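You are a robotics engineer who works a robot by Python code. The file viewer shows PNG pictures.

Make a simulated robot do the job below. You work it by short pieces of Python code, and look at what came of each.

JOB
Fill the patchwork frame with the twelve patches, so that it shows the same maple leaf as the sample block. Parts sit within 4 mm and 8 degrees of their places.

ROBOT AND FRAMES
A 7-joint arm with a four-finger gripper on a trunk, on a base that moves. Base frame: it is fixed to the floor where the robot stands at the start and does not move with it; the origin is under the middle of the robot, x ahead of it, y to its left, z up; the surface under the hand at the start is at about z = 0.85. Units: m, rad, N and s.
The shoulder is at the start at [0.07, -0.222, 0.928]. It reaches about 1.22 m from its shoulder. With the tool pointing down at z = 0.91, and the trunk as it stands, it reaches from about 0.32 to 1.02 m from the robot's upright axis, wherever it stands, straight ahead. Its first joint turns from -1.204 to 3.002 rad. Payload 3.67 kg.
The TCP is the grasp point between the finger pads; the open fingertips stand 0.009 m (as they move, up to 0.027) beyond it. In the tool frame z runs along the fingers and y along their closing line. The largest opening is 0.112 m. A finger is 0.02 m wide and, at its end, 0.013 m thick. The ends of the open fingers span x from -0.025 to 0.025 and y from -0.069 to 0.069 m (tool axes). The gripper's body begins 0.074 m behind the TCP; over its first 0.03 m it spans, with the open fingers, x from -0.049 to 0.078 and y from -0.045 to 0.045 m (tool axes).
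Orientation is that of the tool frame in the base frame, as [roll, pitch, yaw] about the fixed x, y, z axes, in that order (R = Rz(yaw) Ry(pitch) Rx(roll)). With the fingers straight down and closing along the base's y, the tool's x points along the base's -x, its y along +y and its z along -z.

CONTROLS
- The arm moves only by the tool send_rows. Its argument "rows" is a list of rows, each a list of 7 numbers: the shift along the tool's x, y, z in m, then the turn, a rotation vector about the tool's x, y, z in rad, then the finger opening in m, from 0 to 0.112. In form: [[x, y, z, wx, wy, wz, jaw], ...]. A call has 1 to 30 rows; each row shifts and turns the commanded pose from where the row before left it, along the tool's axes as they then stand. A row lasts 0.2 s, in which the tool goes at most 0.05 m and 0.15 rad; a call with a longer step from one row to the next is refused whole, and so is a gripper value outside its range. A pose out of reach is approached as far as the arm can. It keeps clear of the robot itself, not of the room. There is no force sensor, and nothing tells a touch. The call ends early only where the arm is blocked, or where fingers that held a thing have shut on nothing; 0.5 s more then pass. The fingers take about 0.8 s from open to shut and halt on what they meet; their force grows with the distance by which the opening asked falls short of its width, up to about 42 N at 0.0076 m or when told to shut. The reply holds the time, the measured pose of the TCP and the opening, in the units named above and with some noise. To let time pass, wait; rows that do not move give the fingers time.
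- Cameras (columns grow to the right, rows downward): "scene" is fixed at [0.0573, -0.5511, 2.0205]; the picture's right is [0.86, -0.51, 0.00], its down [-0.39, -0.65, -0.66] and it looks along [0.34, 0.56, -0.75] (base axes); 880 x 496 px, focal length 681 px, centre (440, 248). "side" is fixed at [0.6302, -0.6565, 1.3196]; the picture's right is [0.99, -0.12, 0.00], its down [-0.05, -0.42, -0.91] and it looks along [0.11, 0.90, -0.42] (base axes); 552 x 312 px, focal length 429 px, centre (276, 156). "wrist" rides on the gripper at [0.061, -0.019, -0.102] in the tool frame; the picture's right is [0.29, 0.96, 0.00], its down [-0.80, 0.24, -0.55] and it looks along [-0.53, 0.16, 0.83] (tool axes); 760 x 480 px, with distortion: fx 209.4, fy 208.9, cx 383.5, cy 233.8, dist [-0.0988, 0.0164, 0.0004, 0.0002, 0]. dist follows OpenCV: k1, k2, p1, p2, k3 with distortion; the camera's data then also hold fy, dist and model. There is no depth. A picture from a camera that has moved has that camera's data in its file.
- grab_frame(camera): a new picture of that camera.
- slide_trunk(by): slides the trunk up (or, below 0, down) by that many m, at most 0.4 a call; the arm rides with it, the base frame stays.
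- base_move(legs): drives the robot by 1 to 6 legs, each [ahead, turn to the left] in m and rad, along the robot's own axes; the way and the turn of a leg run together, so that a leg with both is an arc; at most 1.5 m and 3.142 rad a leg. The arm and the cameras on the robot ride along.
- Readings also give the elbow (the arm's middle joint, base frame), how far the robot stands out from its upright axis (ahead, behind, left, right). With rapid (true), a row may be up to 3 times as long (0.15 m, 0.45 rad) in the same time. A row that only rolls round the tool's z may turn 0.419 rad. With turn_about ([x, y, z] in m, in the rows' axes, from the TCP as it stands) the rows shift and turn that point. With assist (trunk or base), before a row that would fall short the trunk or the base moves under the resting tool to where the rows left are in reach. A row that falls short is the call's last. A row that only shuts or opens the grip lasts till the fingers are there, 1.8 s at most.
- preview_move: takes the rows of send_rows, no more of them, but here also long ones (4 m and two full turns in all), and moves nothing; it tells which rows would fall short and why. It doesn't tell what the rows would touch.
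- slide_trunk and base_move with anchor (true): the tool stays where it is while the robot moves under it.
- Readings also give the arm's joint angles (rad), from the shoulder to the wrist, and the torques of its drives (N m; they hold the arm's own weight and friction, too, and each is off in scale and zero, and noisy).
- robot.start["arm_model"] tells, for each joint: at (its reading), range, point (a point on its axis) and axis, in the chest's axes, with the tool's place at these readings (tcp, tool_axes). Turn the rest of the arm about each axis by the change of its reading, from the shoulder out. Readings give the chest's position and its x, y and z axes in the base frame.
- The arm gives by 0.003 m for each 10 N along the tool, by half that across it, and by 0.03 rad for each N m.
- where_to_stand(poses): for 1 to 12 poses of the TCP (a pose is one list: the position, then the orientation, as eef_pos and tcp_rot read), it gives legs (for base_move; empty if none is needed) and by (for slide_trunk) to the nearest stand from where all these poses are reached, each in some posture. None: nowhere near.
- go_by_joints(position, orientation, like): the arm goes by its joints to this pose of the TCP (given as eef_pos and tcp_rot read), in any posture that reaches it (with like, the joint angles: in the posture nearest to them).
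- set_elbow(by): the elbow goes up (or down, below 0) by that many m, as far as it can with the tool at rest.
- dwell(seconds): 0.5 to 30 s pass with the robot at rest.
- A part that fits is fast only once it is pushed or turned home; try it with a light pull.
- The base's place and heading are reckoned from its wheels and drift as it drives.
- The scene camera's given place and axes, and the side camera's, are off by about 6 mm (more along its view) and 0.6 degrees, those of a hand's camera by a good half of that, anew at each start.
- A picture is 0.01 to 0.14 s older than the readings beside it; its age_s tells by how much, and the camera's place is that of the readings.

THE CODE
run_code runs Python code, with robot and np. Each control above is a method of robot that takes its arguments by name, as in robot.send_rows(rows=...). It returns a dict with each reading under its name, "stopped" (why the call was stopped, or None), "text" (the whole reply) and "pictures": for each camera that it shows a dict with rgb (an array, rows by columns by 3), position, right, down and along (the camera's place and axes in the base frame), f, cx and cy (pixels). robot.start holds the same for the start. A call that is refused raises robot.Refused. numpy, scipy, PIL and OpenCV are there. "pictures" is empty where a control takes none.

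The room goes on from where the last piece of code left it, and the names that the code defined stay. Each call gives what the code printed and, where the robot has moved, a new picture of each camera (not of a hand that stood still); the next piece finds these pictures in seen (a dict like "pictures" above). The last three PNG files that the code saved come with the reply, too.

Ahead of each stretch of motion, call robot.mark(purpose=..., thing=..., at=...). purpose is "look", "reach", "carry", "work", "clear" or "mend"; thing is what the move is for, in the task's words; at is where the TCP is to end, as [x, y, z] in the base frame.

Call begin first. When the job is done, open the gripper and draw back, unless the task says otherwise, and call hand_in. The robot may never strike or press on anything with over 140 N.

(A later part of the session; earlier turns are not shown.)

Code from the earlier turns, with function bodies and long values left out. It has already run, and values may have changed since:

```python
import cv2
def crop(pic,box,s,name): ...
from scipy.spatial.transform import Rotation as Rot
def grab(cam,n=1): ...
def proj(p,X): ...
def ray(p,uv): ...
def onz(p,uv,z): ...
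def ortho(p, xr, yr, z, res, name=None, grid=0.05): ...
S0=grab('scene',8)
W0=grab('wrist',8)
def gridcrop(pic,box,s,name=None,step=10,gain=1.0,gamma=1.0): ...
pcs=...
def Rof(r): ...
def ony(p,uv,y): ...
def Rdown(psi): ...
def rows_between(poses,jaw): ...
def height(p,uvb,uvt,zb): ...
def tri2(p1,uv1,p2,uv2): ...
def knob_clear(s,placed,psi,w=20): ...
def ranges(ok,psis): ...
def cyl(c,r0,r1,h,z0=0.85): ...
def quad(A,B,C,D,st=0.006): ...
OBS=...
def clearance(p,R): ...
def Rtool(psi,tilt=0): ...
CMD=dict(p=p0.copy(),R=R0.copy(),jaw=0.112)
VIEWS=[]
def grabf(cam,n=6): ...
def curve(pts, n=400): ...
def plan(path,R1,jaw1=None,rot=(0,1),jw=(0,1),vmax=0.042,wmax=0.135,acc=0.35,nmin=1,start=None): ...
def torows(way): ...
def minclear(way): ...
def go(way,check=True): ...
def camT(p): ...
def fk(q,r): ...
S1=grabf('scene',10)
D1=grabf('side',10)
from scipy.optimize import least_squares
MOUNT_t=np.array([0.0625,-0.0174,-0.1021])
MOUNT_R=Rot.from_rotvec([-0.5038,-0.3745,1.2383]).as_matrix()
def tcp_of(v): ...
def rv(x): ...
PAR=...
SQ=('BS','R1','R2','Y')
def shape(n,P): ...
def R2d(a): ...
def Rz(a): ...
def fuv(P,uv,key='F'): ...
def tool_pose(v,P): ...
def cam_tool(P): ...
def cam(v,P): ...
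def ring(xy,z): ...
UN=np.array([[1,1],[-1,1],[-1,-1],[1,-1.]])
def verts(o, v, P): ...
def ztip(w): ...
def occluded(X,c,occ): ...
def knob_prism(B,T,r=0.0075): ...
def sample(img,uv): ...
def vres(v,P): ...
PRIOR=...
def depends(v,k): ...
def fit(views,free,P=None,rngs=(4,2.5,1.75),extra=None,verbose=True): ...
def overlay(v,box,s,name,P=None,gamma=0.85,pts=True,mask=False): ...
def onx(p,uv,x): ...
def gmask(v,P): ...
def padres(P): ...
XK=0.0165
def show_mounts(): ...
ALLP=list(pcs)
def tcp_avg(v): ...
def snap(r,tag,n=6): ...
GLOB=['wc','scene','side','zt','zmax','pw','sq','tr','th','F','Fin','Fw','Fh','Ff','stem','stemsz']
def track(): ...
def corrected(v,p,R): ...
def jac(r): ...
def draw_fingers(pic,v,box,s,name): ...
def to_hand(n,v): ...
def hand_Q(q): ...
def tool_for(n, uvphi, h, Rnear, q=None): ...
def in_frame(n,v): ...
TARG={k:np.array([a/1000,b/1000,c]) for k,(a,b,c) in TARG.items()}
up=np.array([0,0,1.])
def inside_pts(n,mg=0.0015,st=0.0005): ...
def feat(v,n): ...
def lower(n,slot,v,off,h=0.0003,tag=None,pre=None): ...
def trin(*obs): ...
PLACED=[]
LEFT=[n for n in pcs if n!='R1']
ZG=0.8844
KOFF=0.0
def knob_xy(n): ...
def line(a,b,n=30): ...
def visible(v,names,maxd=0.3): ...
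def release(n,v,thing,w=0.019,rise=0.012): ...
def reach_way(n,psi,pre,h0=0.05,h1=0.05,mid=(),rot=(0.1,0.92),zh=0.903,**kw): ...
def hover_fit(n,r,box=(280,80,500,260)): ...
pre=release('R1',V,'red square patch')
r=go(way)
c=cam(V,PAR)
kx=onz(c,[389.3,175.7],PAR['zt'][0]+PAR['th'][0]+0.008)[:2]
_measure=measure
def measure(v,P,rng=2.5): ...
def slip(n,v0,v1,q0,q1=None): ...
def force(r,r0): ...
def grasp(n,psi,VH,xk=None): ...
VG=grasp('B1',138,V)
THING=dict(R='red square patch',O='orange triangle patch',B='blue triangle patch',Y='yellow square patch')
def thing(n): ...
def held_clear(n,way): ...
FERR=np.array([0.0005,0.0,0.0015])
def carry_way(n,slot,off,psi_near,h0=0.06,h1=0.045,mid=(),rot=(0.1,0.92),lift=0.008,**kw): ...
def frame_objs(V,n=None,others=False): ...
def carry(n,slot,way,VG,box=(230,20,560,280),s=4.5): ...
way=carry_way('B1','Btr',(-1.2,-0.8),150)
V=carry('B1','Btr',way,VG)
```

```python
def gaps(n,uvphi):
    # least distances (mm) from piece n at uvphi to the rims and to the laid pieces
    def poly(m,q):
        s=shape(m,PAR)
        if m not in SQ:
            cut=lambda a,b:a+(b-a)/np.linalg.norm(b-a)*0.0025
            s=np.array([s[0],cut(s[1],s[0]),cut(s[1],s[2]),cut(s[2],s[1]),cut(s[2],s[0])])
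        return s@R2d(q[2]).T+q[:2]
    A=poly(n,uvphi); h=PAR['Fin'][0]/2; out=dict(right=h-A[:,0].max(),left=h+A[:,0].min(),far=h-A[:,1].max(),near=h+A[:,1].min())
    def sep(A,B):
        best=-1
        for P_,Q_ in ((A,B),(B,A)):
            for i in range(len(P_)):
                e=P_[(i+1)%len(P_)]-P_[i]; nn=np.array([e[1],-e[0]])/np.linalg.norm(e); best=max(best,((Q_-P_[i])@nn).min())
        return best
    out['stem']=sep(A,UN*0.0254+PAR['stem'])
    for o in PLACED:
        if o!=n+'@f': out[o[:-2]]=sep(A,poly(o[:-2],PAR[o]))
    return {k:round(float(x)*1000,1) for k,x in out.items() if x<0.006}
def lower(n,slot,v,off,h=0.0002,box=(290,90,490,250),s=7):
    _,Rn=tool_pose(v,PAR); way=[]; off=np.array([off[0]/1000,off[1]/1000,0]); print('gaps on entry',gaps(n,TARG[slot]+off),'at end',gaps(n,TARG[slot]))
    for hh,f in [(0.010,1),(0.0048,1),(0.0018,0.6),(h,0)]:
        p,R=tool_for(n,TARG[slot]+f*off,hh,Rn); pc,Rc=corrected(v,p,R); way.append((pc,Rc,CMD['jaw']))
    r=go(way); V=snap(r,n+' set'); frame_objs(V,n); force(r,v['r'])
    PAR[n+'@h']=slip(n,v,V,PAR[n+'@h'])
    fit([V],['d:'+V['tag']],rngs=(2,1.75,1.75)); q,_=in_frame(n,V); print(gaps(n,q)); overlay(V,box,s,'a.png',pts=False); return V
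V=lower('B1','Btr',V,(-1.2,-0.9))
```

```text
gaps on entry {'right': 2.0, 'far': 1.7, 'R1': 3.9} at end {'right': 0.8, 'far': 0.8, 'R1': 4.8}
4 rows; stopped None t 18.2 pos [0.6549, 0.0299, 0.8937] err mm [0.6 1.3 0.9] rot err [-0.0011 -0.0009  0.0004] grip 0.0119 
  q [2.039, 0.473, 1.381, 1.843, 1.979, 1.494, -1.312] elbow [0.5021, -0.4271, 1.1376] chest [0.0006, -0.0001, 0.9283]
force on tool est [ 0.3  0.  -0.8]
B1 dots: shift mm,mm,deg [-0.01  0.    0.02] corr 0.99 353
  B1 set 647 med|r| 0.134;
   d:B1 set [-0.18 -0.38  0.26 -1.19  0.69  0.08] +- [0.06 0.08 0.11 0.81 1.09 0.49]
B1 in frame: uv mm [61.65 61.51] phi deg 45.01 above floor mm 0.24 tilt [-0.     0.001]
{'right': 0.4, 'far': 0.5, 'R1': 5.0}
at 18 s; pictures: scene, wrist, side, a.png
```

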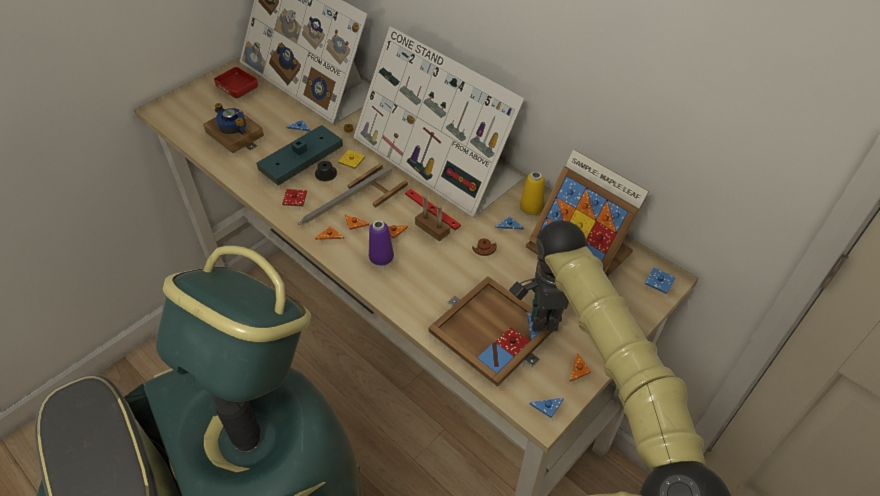

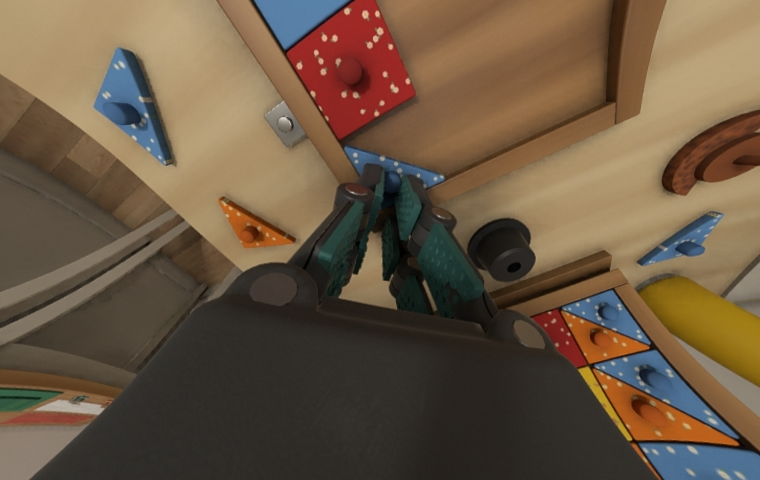

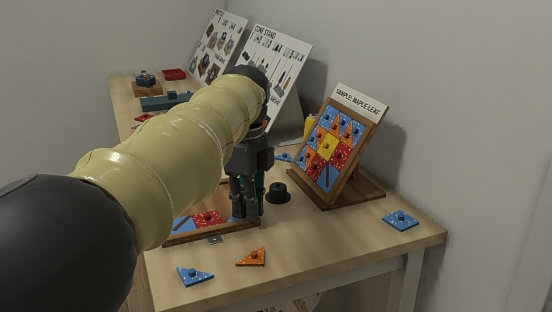

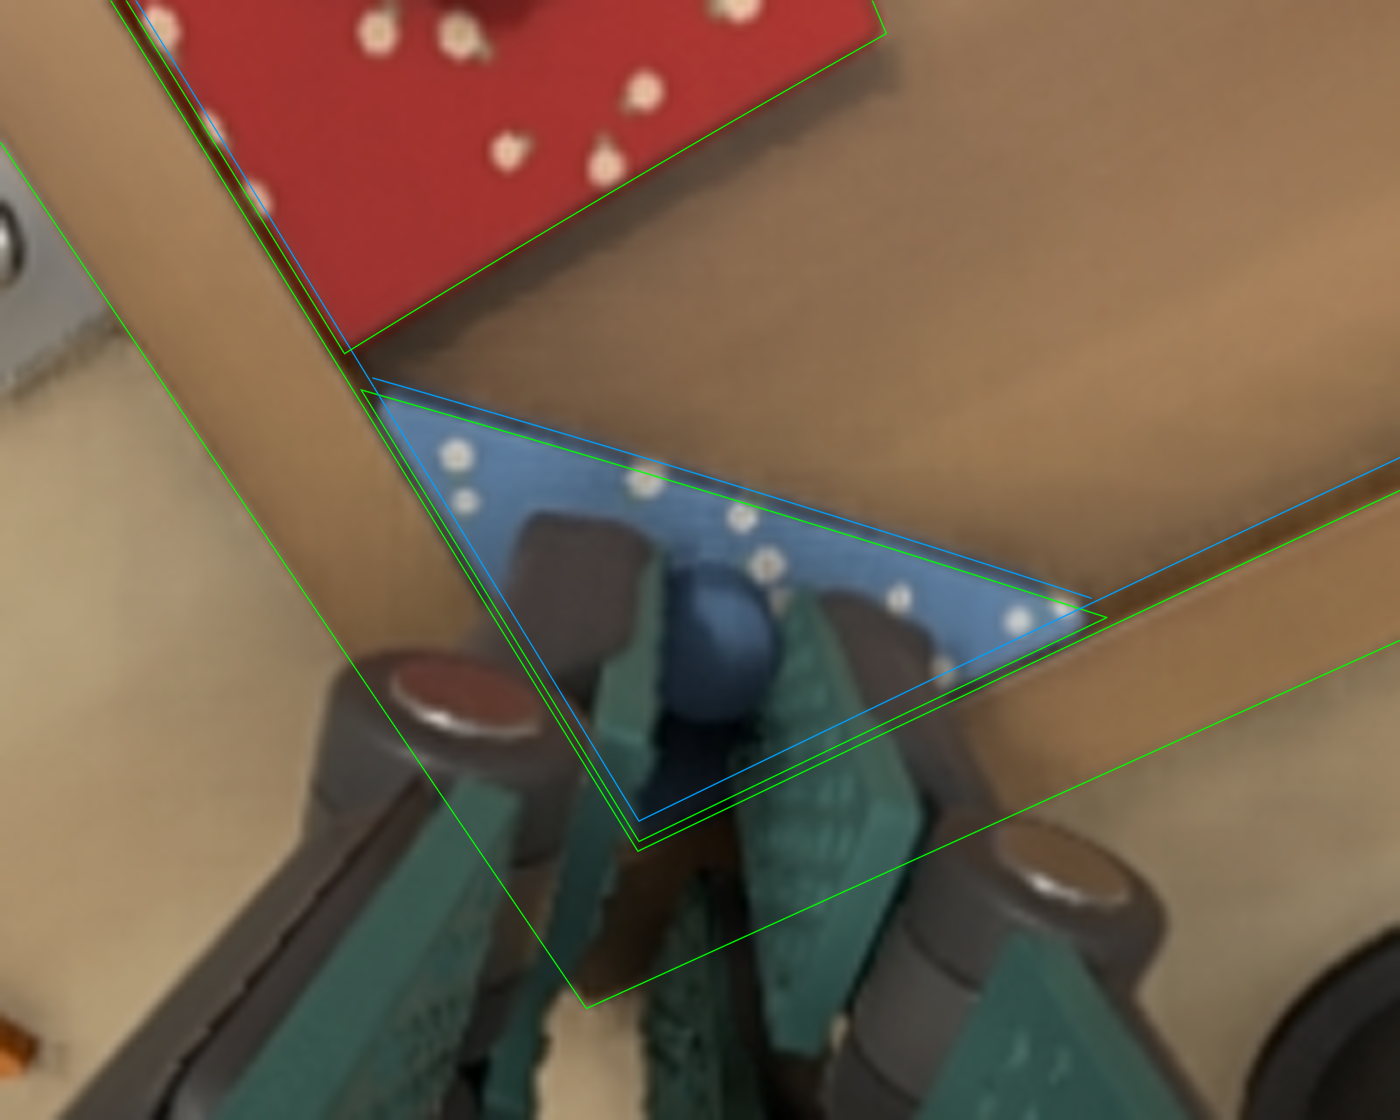

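```python
def let_go(n,v,w=0.019):
    robot.mark(purpose='clear',thing=thing(n),at=[float(x) for x in CMD['p']])
    r=go([(CMD['p']+0.0005*up,CMD['R'].copy(),w)]); V=snap(r,n+' off'); frame_objs(V,n); force(r,v['r'])
    fit([V],['d:'+V['tag']],rngs=(2,1.75),verbose=False)
    _,h=in_frame(n,V); q1=PAR[n+'@h'].copy(); q1[2]+=h
    PAR[n+'@h']=slip(n,v,V,PAR[n+'@h'],q1); PAR[n+'@f']=in_frame(n,V)[0]; PLACED.append(n+'@f'); print(gaps(n,PAR[n+'@f']))
    return V
def reach(n,way):
    robot.mark(purpose='reach',thing=thing(n),at=[float(way[-1][0][0]),float(way[-1][0][1]),ZG])
    return hover_fit(n,go(way))
def hover_fit(n,r,box=(280,80,500,260)):
    V=snap(r,n+' hover'); V['objs']=[n]; V['skip']=[]
    fit([V],[n],rngs=(5,3,1.75),verbose=False)
    fit([V],[n,'d:'+V['tag']],rngs=(2,1.75))
    overlay(V,box,6,'a.png'); return V
way=reach_way('O2',46,[],h0=0.10,h1=0.17,rot=(0.05,0.8))
print(np.array([[*w[0],clearance(w[0],w[1])[0]] for w in way]).round(3))
R=Rtool(46); print(robot.preview_move(rows=torows(way+[(way[-1][0]-0.02*up,R,0.026)]))['text'])
```

```text
20 rows, clearance (np.float64(7.8), 'purple') top z 1.004
[[0.654 0.029 0.903 0.058]
 [0.652 0.035 0.922 0.059]
 [0.645 0.054 0.945 0.058]
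 [0.635 0.079 0.962 0.062]
 [0.627 0.103 0.974 0.071]
 [0.619 0.125 0.982 0.082]
 [0.611 0.146 0.989 0.094]
 [0.603 0.167 0.994 0.107]
 [0.595 0.187 0.998 0.114]
 [0.588 0.208 1.001 0.111]
 [0.58  0.229 1.003 0.111]
 [0.572 0.251 1.004 0.099]
 [0.563 0.274 1.004 0.082]
 [0.554 0.299 1.002 0.066]
 [0.543 0.329 0.996 0.047]
 [0.53  0.364 0.983 0.013]
 [0.518 0.395 0.959 0.011]
 [0.513 0.409 0.933 0.015]
 [0.511 0.414 0.912 0.015]
 [0.511 0.414 0.902 0.015]]
every row is in reach
at 18 s; pictures: scene, wrist, side
```

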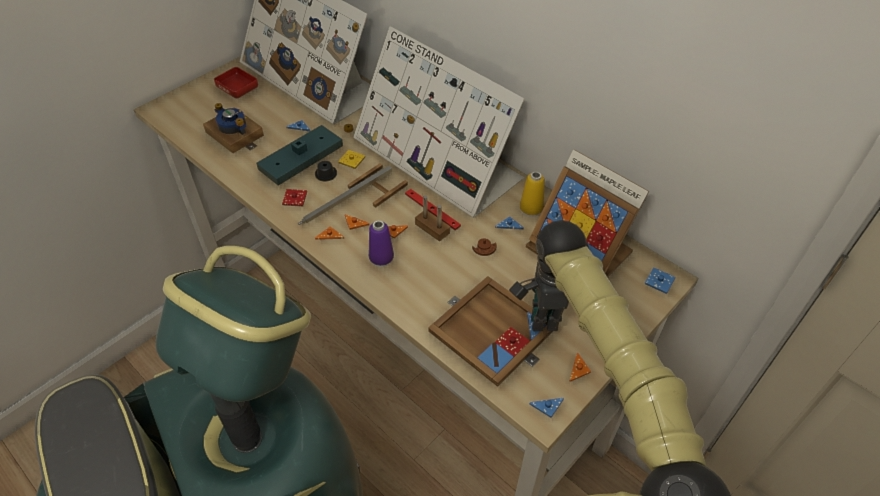

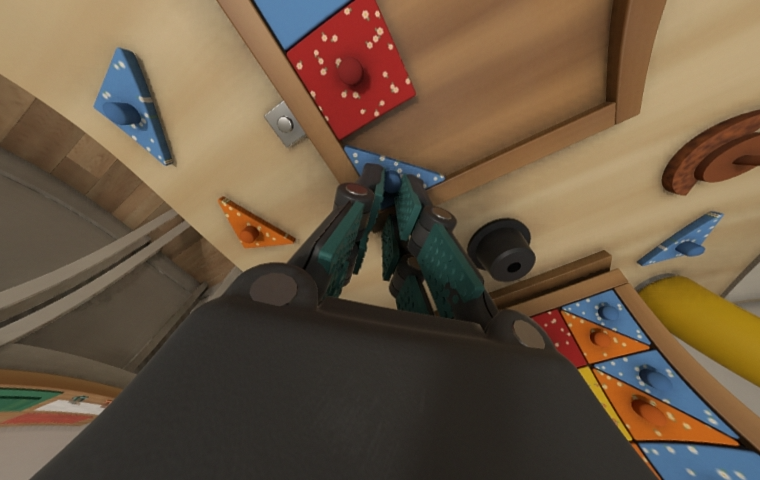

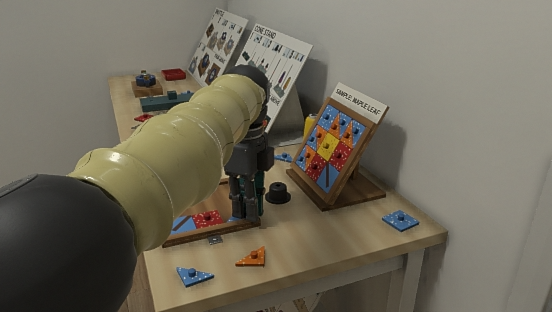

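```python
V=let_go('B1',V)
t=np.array([0.511,0.414,0.902])
way=reach_way('O2',46,[],h0=0.07,h1=0.07,mid=[t+[0.03,0.02,0.16]],rot=(0.04,0.8),vmax=0.036)
print(np.array([[*w[0],clearance(w[0],w[1])[0]] for w in way]).round(3)[-8:])
assert minclear(way)[0]>12
VH=reach('O2',way)
```

```text
1 rows; stopped None t 18.8 pos [0.655, 0.0288, 0.8945] err mm [0.7 0.2 1.2] rot err [-0.0011 -0.0009  0.0004] grip 0.0192 
  q [2.04, 0.473, 1.381, 1.841, 1.979, 1.494, -1.314] elbow [0.4987, -0.4259, 1.1391] chest [0.0006, -0.0001, 0.9283]
force on tool est [ 0.4 -0.1  0.2]
B1 in frame: uv mm [61.95 61.54] phi deg 45.0 above floor mm 0.91 tilt [-0.001  0.001]
B1 dots: shift mm,mm,deg [ 0.31 -0.11  0.24] corr 0.98 199
B1 in frame: uv mm [61.81 61.25] phi deg 45.24 above floor mm -0.0 tilt [-0.001  0.001]
{'right': 0.1, 'far': 0.7, 'R1': 4.8}
21 rows, clearance (np.float64(14.7), 'purple') top z 0.997
[[0.567 0.302 0.997 0.056]
 [0.557 0.329 0.996 0.043]
 [0.544 0.36  0.99  0.03 ]
 [0.53  0.389 0.977 0.018]
 [0.518 0.409 0.953 0.02 ]
 [0.513 0.414 0.928 0.018]
 [0.511 0.414 0.911 0.016]
 [0.511 0.414 0.902 0.015]]
21 rows; stopped None t 23.5 pos [0.5102, 0.4145, 0.9034] err mm [-1.   0.4  1.2] rot err [0.0018 0.0005 0.0041] grip 0.0266 
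  q [2.288, -0.272, 1.29, 1.447, 2.354, 1.267, 0.684] elbow [0.4458, -0.0485, 1.2439] chest [-0.0001, 0.0002, 0.9284]
  O2 hover 97 med|r| 0.114;
   O2 [  520.99   427.16 -2043.62] +- [0.44 0.43 5.22]
   d:O2 hover [ 0.   -0.   -0.08 -0.    0.01  0.  ] +- [0.4  0.4  0.36 1.2  1.2  1.2 ]
at 23 s; pictures: scene, wrist, side, a.png
```

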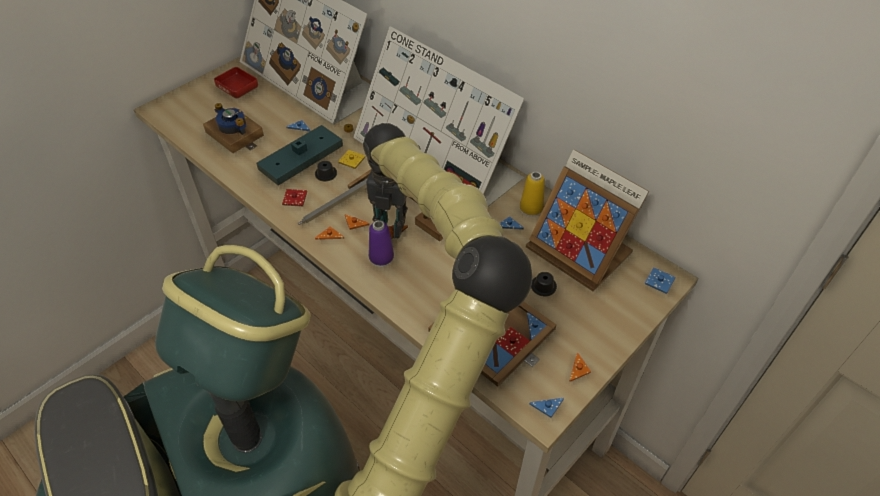

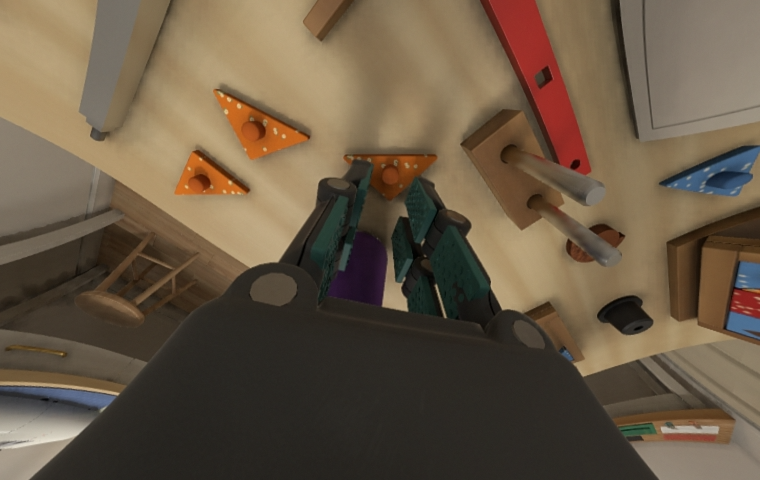

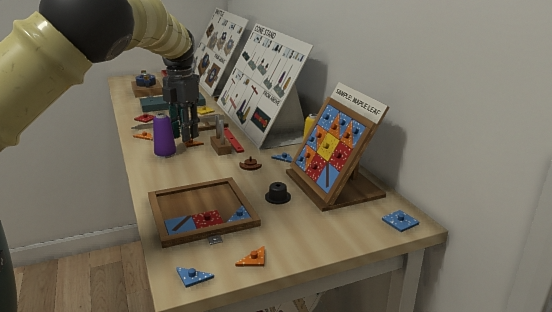

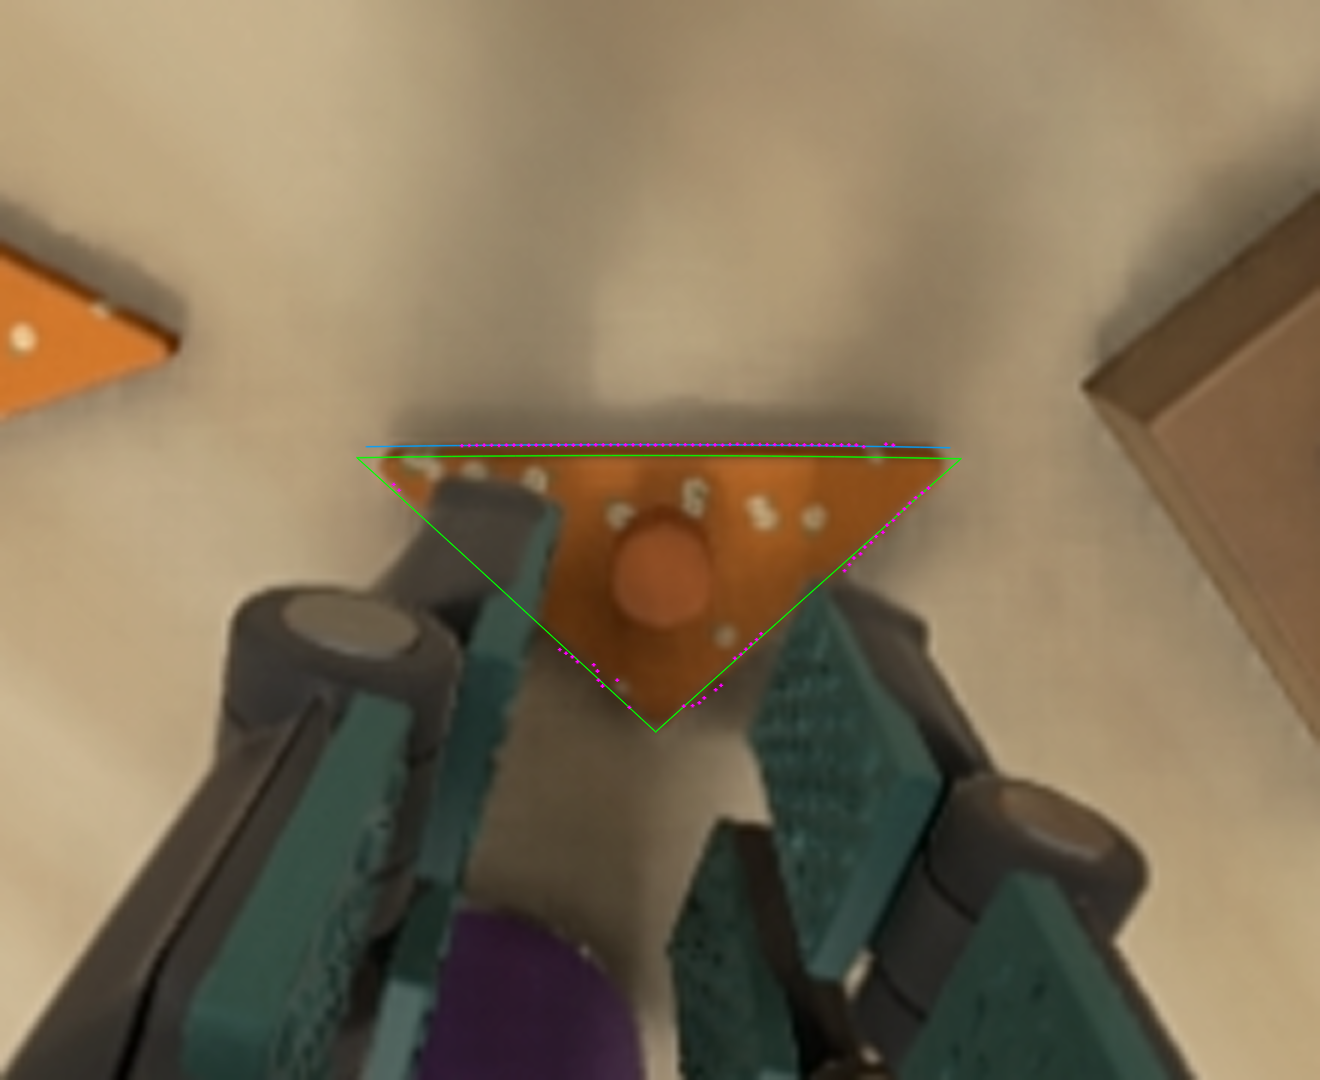

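```python
PAR['intr']=np.zeros(6); PRIOR['intr']=(np.zeros(6),np.array([0.004,0.001,0.003,0.003,0.002,0.001]))
def cam_tool(P):
    M=MOUNT_R@rv(P['wc'][3:]); I=P['intr']
    return dict(position=MOUNT_t+P['wc'][:3],right=M[:,0],down=M[:,1],along=M[:,2],f=W0['f']*(1+I[0]),fy=W0['fy']*(1+I[0]+I[1]),cx=W0['cx']+I[2]*209,cy=W0['cy']+I[3]*209,dist=W0['dist']+np.array([I[4],I[5],0,0,0]),M=M)
byt={v['tag']:v for v in VIEWS}
VH['objs']=['O2','O3','O4','B3']
byt['B1 over']['objs']+=['B2','O1','B3']; byt['B1 set']['objs']+=['B2','O1','B3']
BAV=[byt[t] for t in ('start','R1 high','R1 hover','R1 down','R1 over','R1 set','B1 hover','B1 over','B1 set','O2 hover')]
PAR_bak={k:v.copy() for k,v in PAR.items()}
PRIOR.pop('R1@f',None)
fit(BAV+[S0,S1,D1],GLOB+['intr','R1@f']+ALLP+['d:'+v['tag'] for v in BAV],rngs=(4,2.5,1.75),extra=padres)
print(padres(PAR).round(1))
overlay(VH,(150,60,760,260),2.5,'a.png')
```

```text
start 534 med|r| 0.126;  R1 high 745 med|r| 0.094;  R1 hover 683 med|r| 0.101;  R1 down 430 med|r| 0.105;  R1 over 982 med|r| 0.095;  R1 set 953 med|r| 0.103;  B1 hover 250 med|r| 0.141;  B1 over 1208 med|r| 0.118;  B1 set 1142 med|r| 0.119;  O2 hover 479 med|r| 0.116;  S0 246 med|r| 0.136;  S1 736 med|r| 0.139;  D1 812 med|r| 0.137;
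   wc [-3.66  0.48  0.74  3.39 -4.13 -1.08] +- [0.24 0.15 0.48 1.27 0.69 0.73]
   scene [ 1.47  7.7  -6.81  1.48  4.95 -2.66] +- [1.63 1.53 1.84 1.33 1.15 0.76]
   side [ -3.24 -13.5   -1.44  -3.21  -0.67  -5.13] +- [1.08 0.76 1.08 0.86 1.15 0.72]
   zt [848.21] +- [0.5]
   zmax [26.78] +- [0.4]
   pw [-0.09] +- [0.09]
   sq [50.68] +- [0.05]
   tr [49.89] +- [0.07]
   th [5.87] +- [0.04]
   F [564.94  80.61 273.74] +- [0.19 0.18 0.91]
   Fin [157.62] +- [0.13]
   Fw [14.09] +- [0.03]
   Fh [14.99] +- [0.08]
   Ff [8.] +- [0.09]
   stem [ 52.05 -52.04] +- [0.06 0.06]
   stemsz [50.71] +- [0.06]
   intr [-1.88  0.43 -1.48 -2.56 -0.41  0.11] +- [1.42 0.66 0.96 1.52 0.61 0.2 ]
   R1@f [52.64 -0.4  -0.48] +- [0.07 0.06 2.07]
   BS [951.15  -0.22 447.1 ] +- [ 0.51  0.44 10.05]
   B1 [ 794.84   -4.24 -722.3 ] +- [0.32 0.28 3.65]
   O1 [ 660.17  -83.9  -887.5 ] +- [0.28 0.26 3.09]
   B2 [  558.29  -118.13 -1960.77] +- [0.29 0.29 2.2 ]
   B3 [764.18 305.69 964.33] +- [0.3  0.32 4.81]
   R1 [529.32 284.49 -76.58] +- [0.2  0.18 2.33]
   O2 [  522.6    426.54 -2037.  ] +- [0.27 0.24 2.32]
   O3 [  455.95   495.41 -2559.53] +- [0.33 0.3  4.  ]
   O4 [ 389.56  490.79 1074.14] +- [0.38 0.32 4.77]
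   R2 [368.25 643.74 957.93] +- [ 0.5   0.5  11.09]
   Y [548.52 698.24 593.52] +- [ 0.66  0.75 27.53]
   B4 [486.36 889.77 839.77] +- [ 0.72  0.94 16.97]
   d:start [ 0.15  0.13  0.34 -0.32 -0.97  1.38] +- [0.35 0.32 0.34 0.71 0.93 0.57]
   d:R1 high [-0.3  -0.35 -0.53 -0.12  0.27 -0.03] +- [0.22 0.19 0.18 0.62 1.   0.54]
   d:R1 hover [-0.13  0.29  0.34  0.25  0.44 -0.57] +- [0.18 0.17 0.16 0.65 1.04 0.58]
   d:R1 down [-0.19  0.09 -0.22  0.09 -0.41  1.5 ] +- [0.19 0.17 0.16 0.66 1.06 0.61]
   d:R1 over [ 0.04  0.44  0.25 -0.84  0.95 -0.06] +- [0.17 0.17 0.15 0.64 0.74 0.6 ]
   d:R1 set [-0.97  0.13  0.2   0.69  1.62 -0.87] +- [0.17 0.17 0.16 0.62 0.72 0.6 ]
   d:B1 hover [ 0.77 -0.04 -0.78  0.21 -0.82  1.51] +- [0.26 0.27 0.27 1.16 1.12 0.99]
   d:B1 over [-0.4  -0.16 -0.33 -0.8  -0.64 -0.22] +- [0.17 0.18 0.15 0.58 0.75 0.57]
   d:B1 set [ 0.15 -0.19  0.32 -0.67  0.05  0.41] +- [0.17 0.17 0.15 0.57 0.75 0.6 ]
   d:O2 hover [ 0.89 -0.33  0.42 -0.59 -1.11 -0.8 ] +- [0.29 0.26 0.2  1.12 0.92 0.78]
[ 0.  -1.1  0.  -0.9  0.1 -0.5  0.2 -0.6 -0.3  1.3 -0.8  1.5 -0.6  0.6 -0.5  1.4  1.  -1.   0.8 -0.1  0.5  0.4  0.4 -0.8 -0.  -0.3 -0.7 -0.1 -1.3
  0.4 -1.1 -1.   0.6  0.6 -0.4  0.5  0.   1.7 -0.4  0.8 -0.5  0.1]
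at 23 s; pictures: a.png
```

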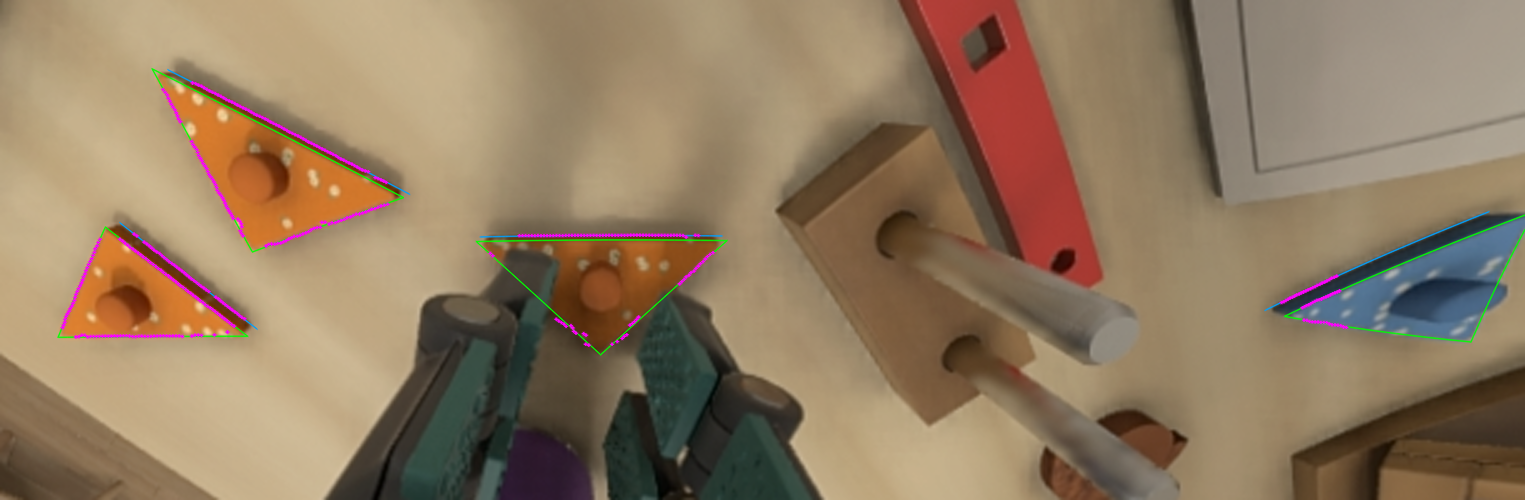

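```python
ZG=PAR['zt'][0]+PAR['th'][0]+0.0308; print(ZG)
R=Rtool(46); print(clearance(np.array([*knob_xy('O2'),ZG])-R[:,0]*XK,R))
VH['objs']=['O2','O3','O4']
VG=grasp('O2',46,VH)
t=CMD['p']
way=carry_way('O2','Otr',(-1.5,-0.2),-48,h0=0.08,h1=0.04,mid=[t+[0.03,0.02,0.19]],rot=(0.22,0.94),lift=0.012)
print(np.array([[*w[0],clearance(w[0],w[1])[0]] for w in way]).round(3)[:9])
```

```text
0.8848802075867326
(np.float64(0.009872562289730697), 'purple')
move [  0.2  -0.3 -18.1]
4 rows; stopped None t 25.4 pos [0.5112, 0.4153, 0.8843] err mm [-0.2  1.5  0.2] rot err [0.0043 0.0004 0.0069] grip 0.012 
  q [2.271, -0.278, 1.276, 1.461, 2.34, 1.243, 0.691] elbow [0.4517, -0.0472, 1.2352] chest [-0.0, 0.0002, 0.9284]
force on tool est [ 0.3  0.  -0.6]
expected [   16.29     0.1     31.06 -2843.1     -1.86    -0.81]
  O2 grip 521 med|r| 0.14;
   O2@h [   15.96     0.13    30.67 -2848.74    -0.98    -1.55] +- [0.11 0.19 0.21 5.2  2.41 3.5 ]
   d:O2 grip [ 1.25 -0.56 -0.41 -0.68 -0.81 -0.04] +- [0.15 0.11 0.2  1.14 1.02 0.83]
O2 dots: shift mm,mm,deg [-0.09  0.33  0.08] corr 0.8 407
19 rows; psi -46.1 clear (np.float64(13.1), 'purple') held (np.float64(12.3), 'rodbase') top z 0.997
[[0.511 0.414 0.893 0.014]
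 [0.512 0.414 0.912 0.016]
 [0.515 0.412 0.939 0.019]
 [0.523 0.399 0.972 0.018]
 [0.535 0.369 0.991 0.021]
 [0.545 0.339 0.996 0.037]
 [0.552 0.312 0.997 0.055]
 [0.558 0.289 0.995 0.059]
 [0.564 0.267 0.992 0.073]]
at 25 s; pictures: scene, wrist, side, a.png
```

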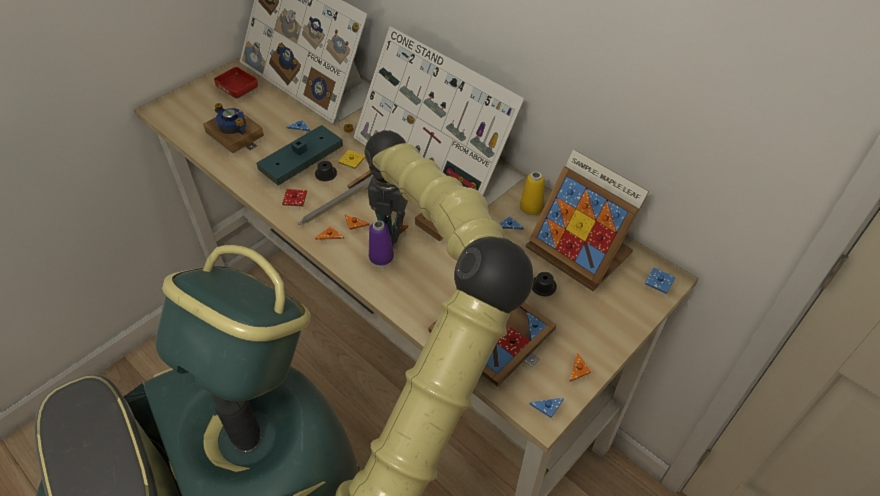

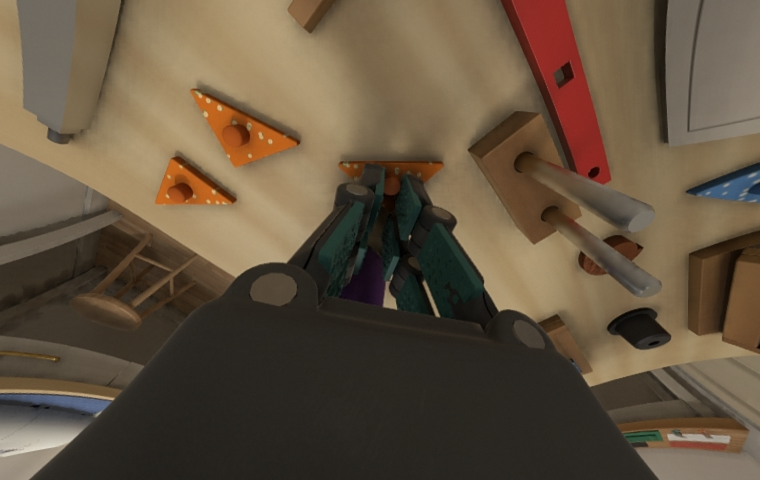

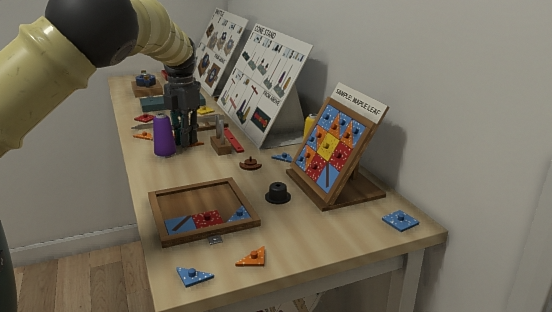

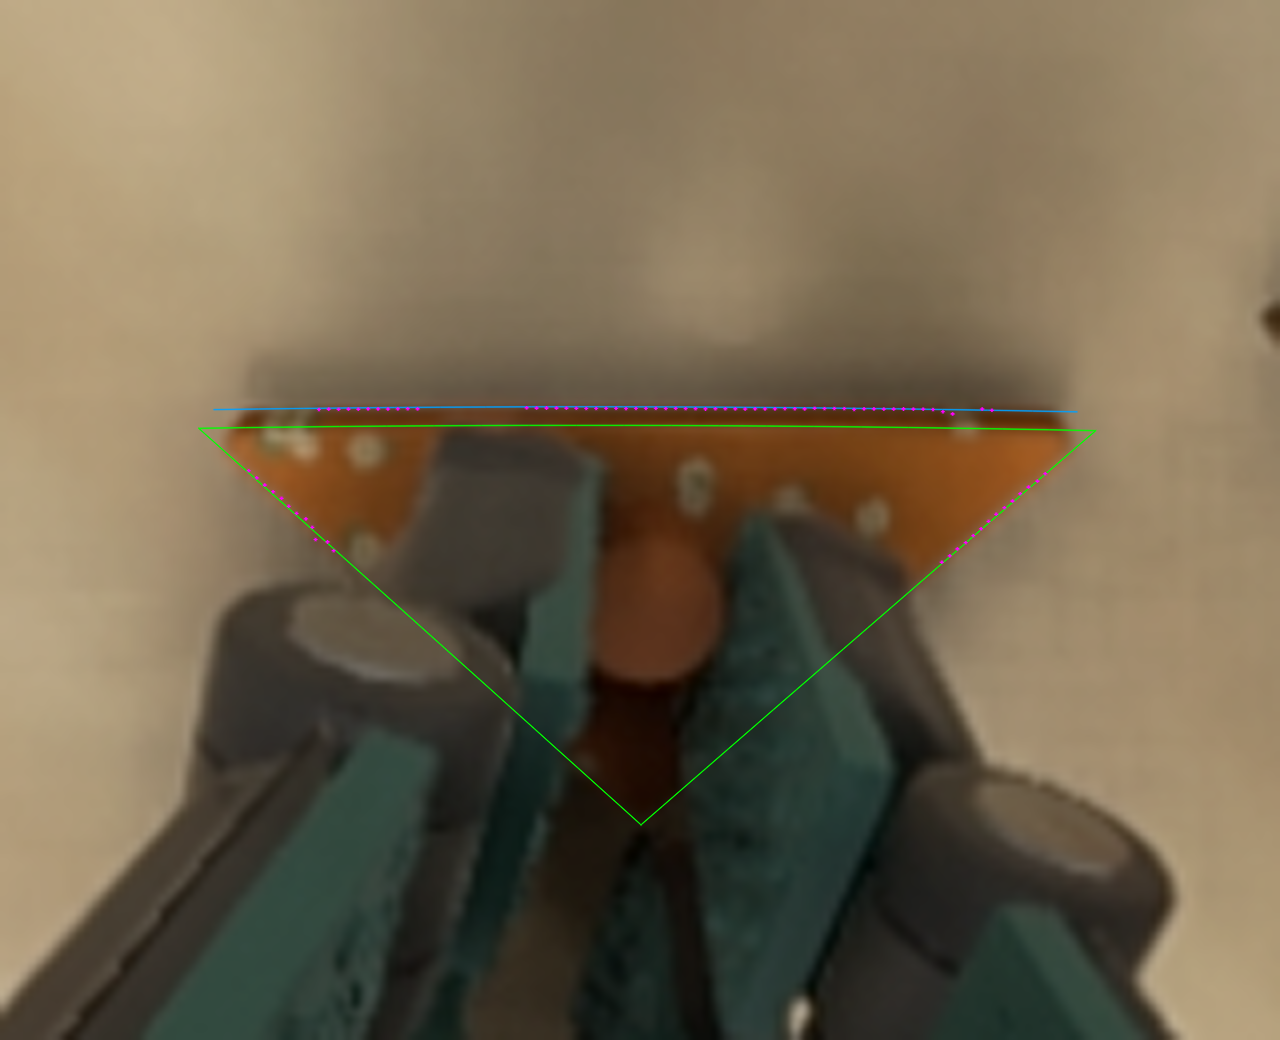

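```python
def knob_check(way,n=None):
    # least distance of fingertips / held patch to the knobs of laid patches along the way
    if not PLACED: return
    z0=PAR['zt'][0]+PAR['Ff'][0]+PAR['th'][0]; best=(9,None); besth=(9,None); p,R=CMD['p'],CMD['R']
    K={o:cyl(fuv(PAR,PAR[o][:2]),0.006,0.006,0.008,z0) for o in PLACED}
    for q,Q,j in way:
        w=max(j,0.012)
        for f in np.linspace(0.1,1,10):
            pp=p+(q-p)*f; RR=R@rv(Rot.from_matrix(R.T@Q).as_rotvec()*f)
            for o,Pn in K.items():
                X=(Pn-pp)@RR; d=np.linalg.norm(np.c_[np.maximum(np.abs(np.abs(X[:,0])-0.015)-0.01,0),np.maximum(np.abs(np.abs(X[:,1])-w/2-0.0065)-0.0065,0),np.maximum(X[:,2]-0.03,0)],axis=1).min()
                if d<best[0]: best=(d,o)
                if n:
                    h=PAR[n+'@h']; Y=(X-h[:3])@hand_Q(h); s=shape(n,PAR); e=np.roll(s,-1,0)-s; nn=np.c_[e[:,1],-e[:,0]]/np.linalg.norm(e,axis=1)[:,None]
                    dl=np.maximum(((Y[:,None,:2]-s[None])*nn[None]).sum(2).max(1),0); d=np.hypot(dl,np.maximum(-0.006-Y[:,2],0)).min()
                    if d<besth[0]: besth=(d,o)
        p,R=q,Q
    print('knobs: fingers',round(best[0]*1000,1),best[1],'held',round(besth[0]*1000,1),besth[1])
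def end_check(n,slot,way,w=0.019):
    pe,Re=tool_for(n,TARG[slot],0,way[-1][1]); knob_check(way+[(pe,Re,0.012),(pe,Re,w)],n)
end_check('O2','Otr',way)
V=carry('O2','Otr',way,VG)
```

```text
knobs: fingers 9.0 B1@f held 7.3 B1@f
19 rows; stopped None t 29.6 pos [0.6065, 0.0636, 0.9084] err mm [-0.2  0.6  0.2] rot err [-0.0057 -0.0005  0.0015] grip 0.012 
  q [2.522, 0.23, 0.883, 1.902, 2.438, 1.082, 1.904] elbow [0.3859, -0.3109, 1.3329] chest [0.0001, -0.0001, 0.9281]
O2 dots: shift mm,mm,deg [-0.19 -0.   -0.35] corr 0.78 566
  O2 over 525 med|r| 0.211;
   d:O2 over [ 0.82 -1.27  0.04  0.46 -0.68  1.72] +- [0.09 0.1  0.11 0.91 1.04 0.78]
   R1@f [52.33 -0.72  1.26] +- [0.13 0.17 5.97]
   B1@f [ 61.42  60.86 788.1 ] +- [0.12 0.12 4.59]
O2 in frame: uv mm [42.5 43.9] phi deg -135.19 above floor mm 15.9 tilt [-0.002  0.005]
at 30 s; pictures: scene, wrist, side, a.png
```

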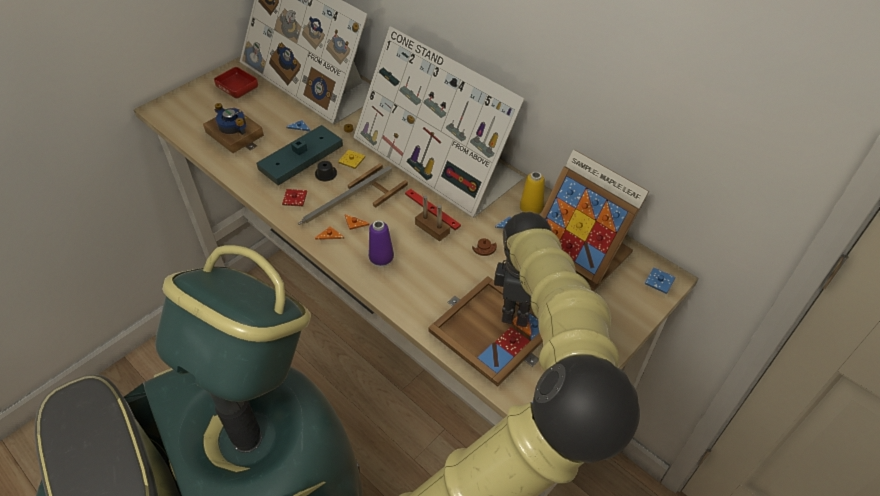

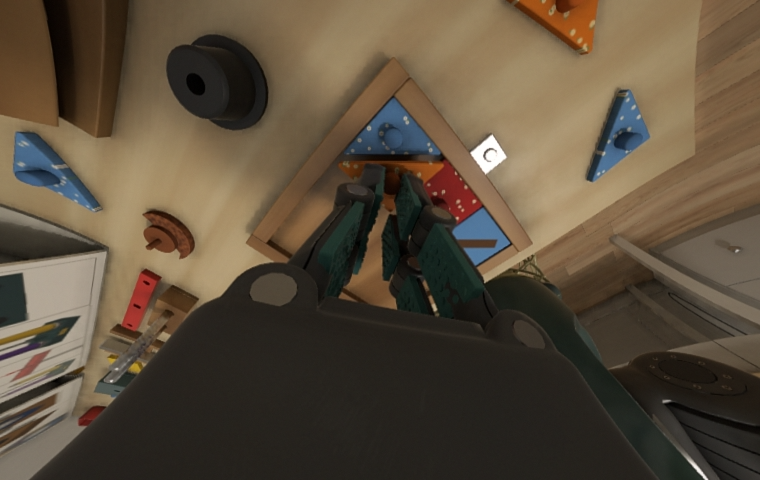

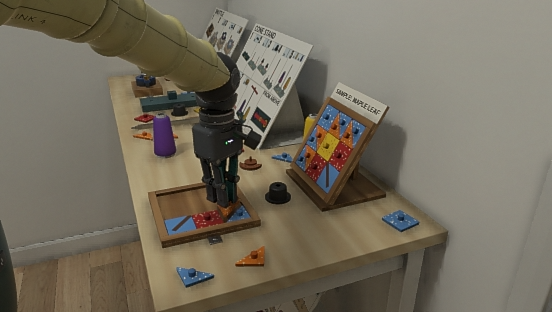

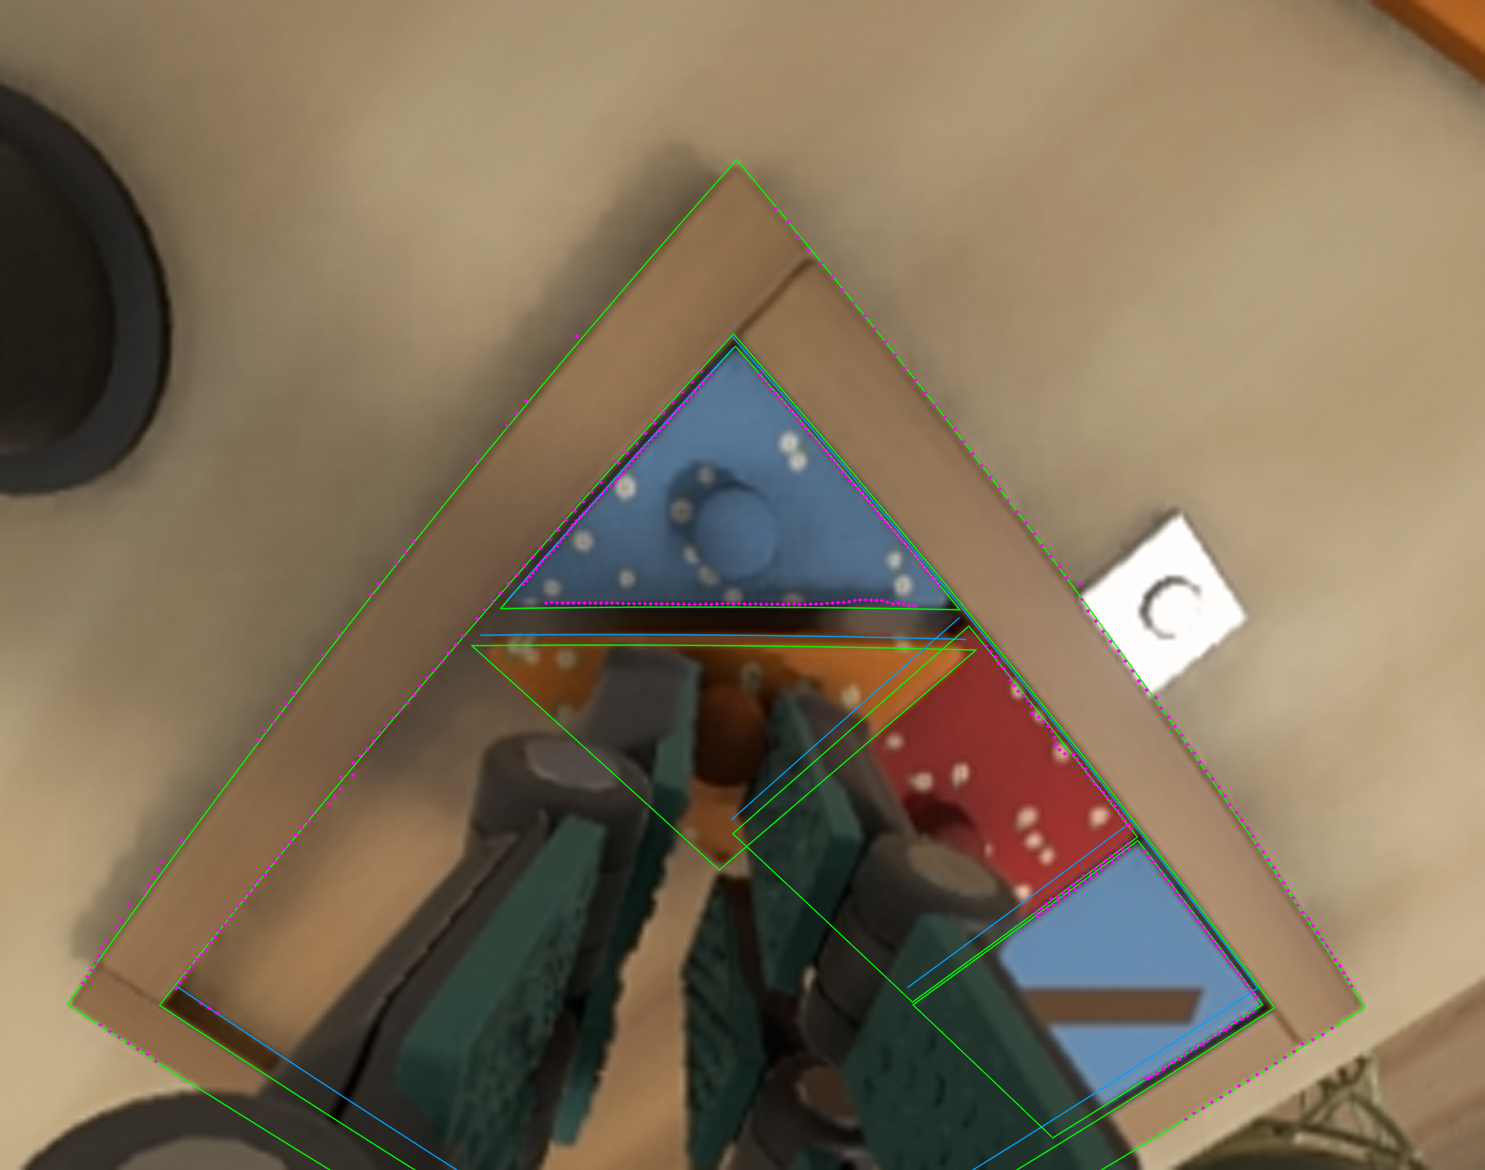

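```python
_slip=slip
def slip(n,v0,v1,q0,q1=None):
    q=_slip(n,v0,v1,q0,q1)
    if q1 is None and np.abs(q-q0)[:2].max()<0.00035 and abs(q[3]-q0[3])<0.009: return q0.copy()
    return q
PAR['O2@h']=VG['q_edges'].copy(); PAR['R1@f']=np.array([0.05264,-0.0004,0])
V=lower('O2','Otr',V,(-1.4,-0.3),h=0.0003)
```

```text
gaps on entry {'right': 4.7, 'far': 4.0, 'R1': 1.7, 'B1': 2.1} at end {'right': 3.3, 'far': 3.7, 'R1': 2.0, 'B1': 0.9}
4 rows; stopped None t 30.8 pos [0.6069, 0.0624, 0.8931] err mm [0.1 0.9 0.4] rot err [0.0031 0.0007 0.0042] grip 0.012 
  q [2.506, 0.234, 0.873, 1.916, 2.426, 1.052, 1.908] elbow [0.3922, -0.3158, 1.3284] chest [0.0001, -0.0, 0.9281]
force on tool est [ 0.3 -0.1  0. ]
O2 dots: shift mm,mm,deg [-0.05 -0.   -0.08] corr 0.95 566
  O2 set 345 med|r| 0.213;
   d:O2 set [ 0.18 -0.31 -0.62 -0.81  1.1   1.21] +- [0.07 0.15 0.13 1.12 1.03 0.84]
O2 in frame: uv mm [42.08 44.44] phi deg -134.87 above floor mm -0.14 tilt [ 0.004 -0.007]
{'right': 5.2, 'far': 2.9, 'R1': 2.8, 'B1': 1.7}
at 31 s; pictures: scene, wrist, side, a.png
```

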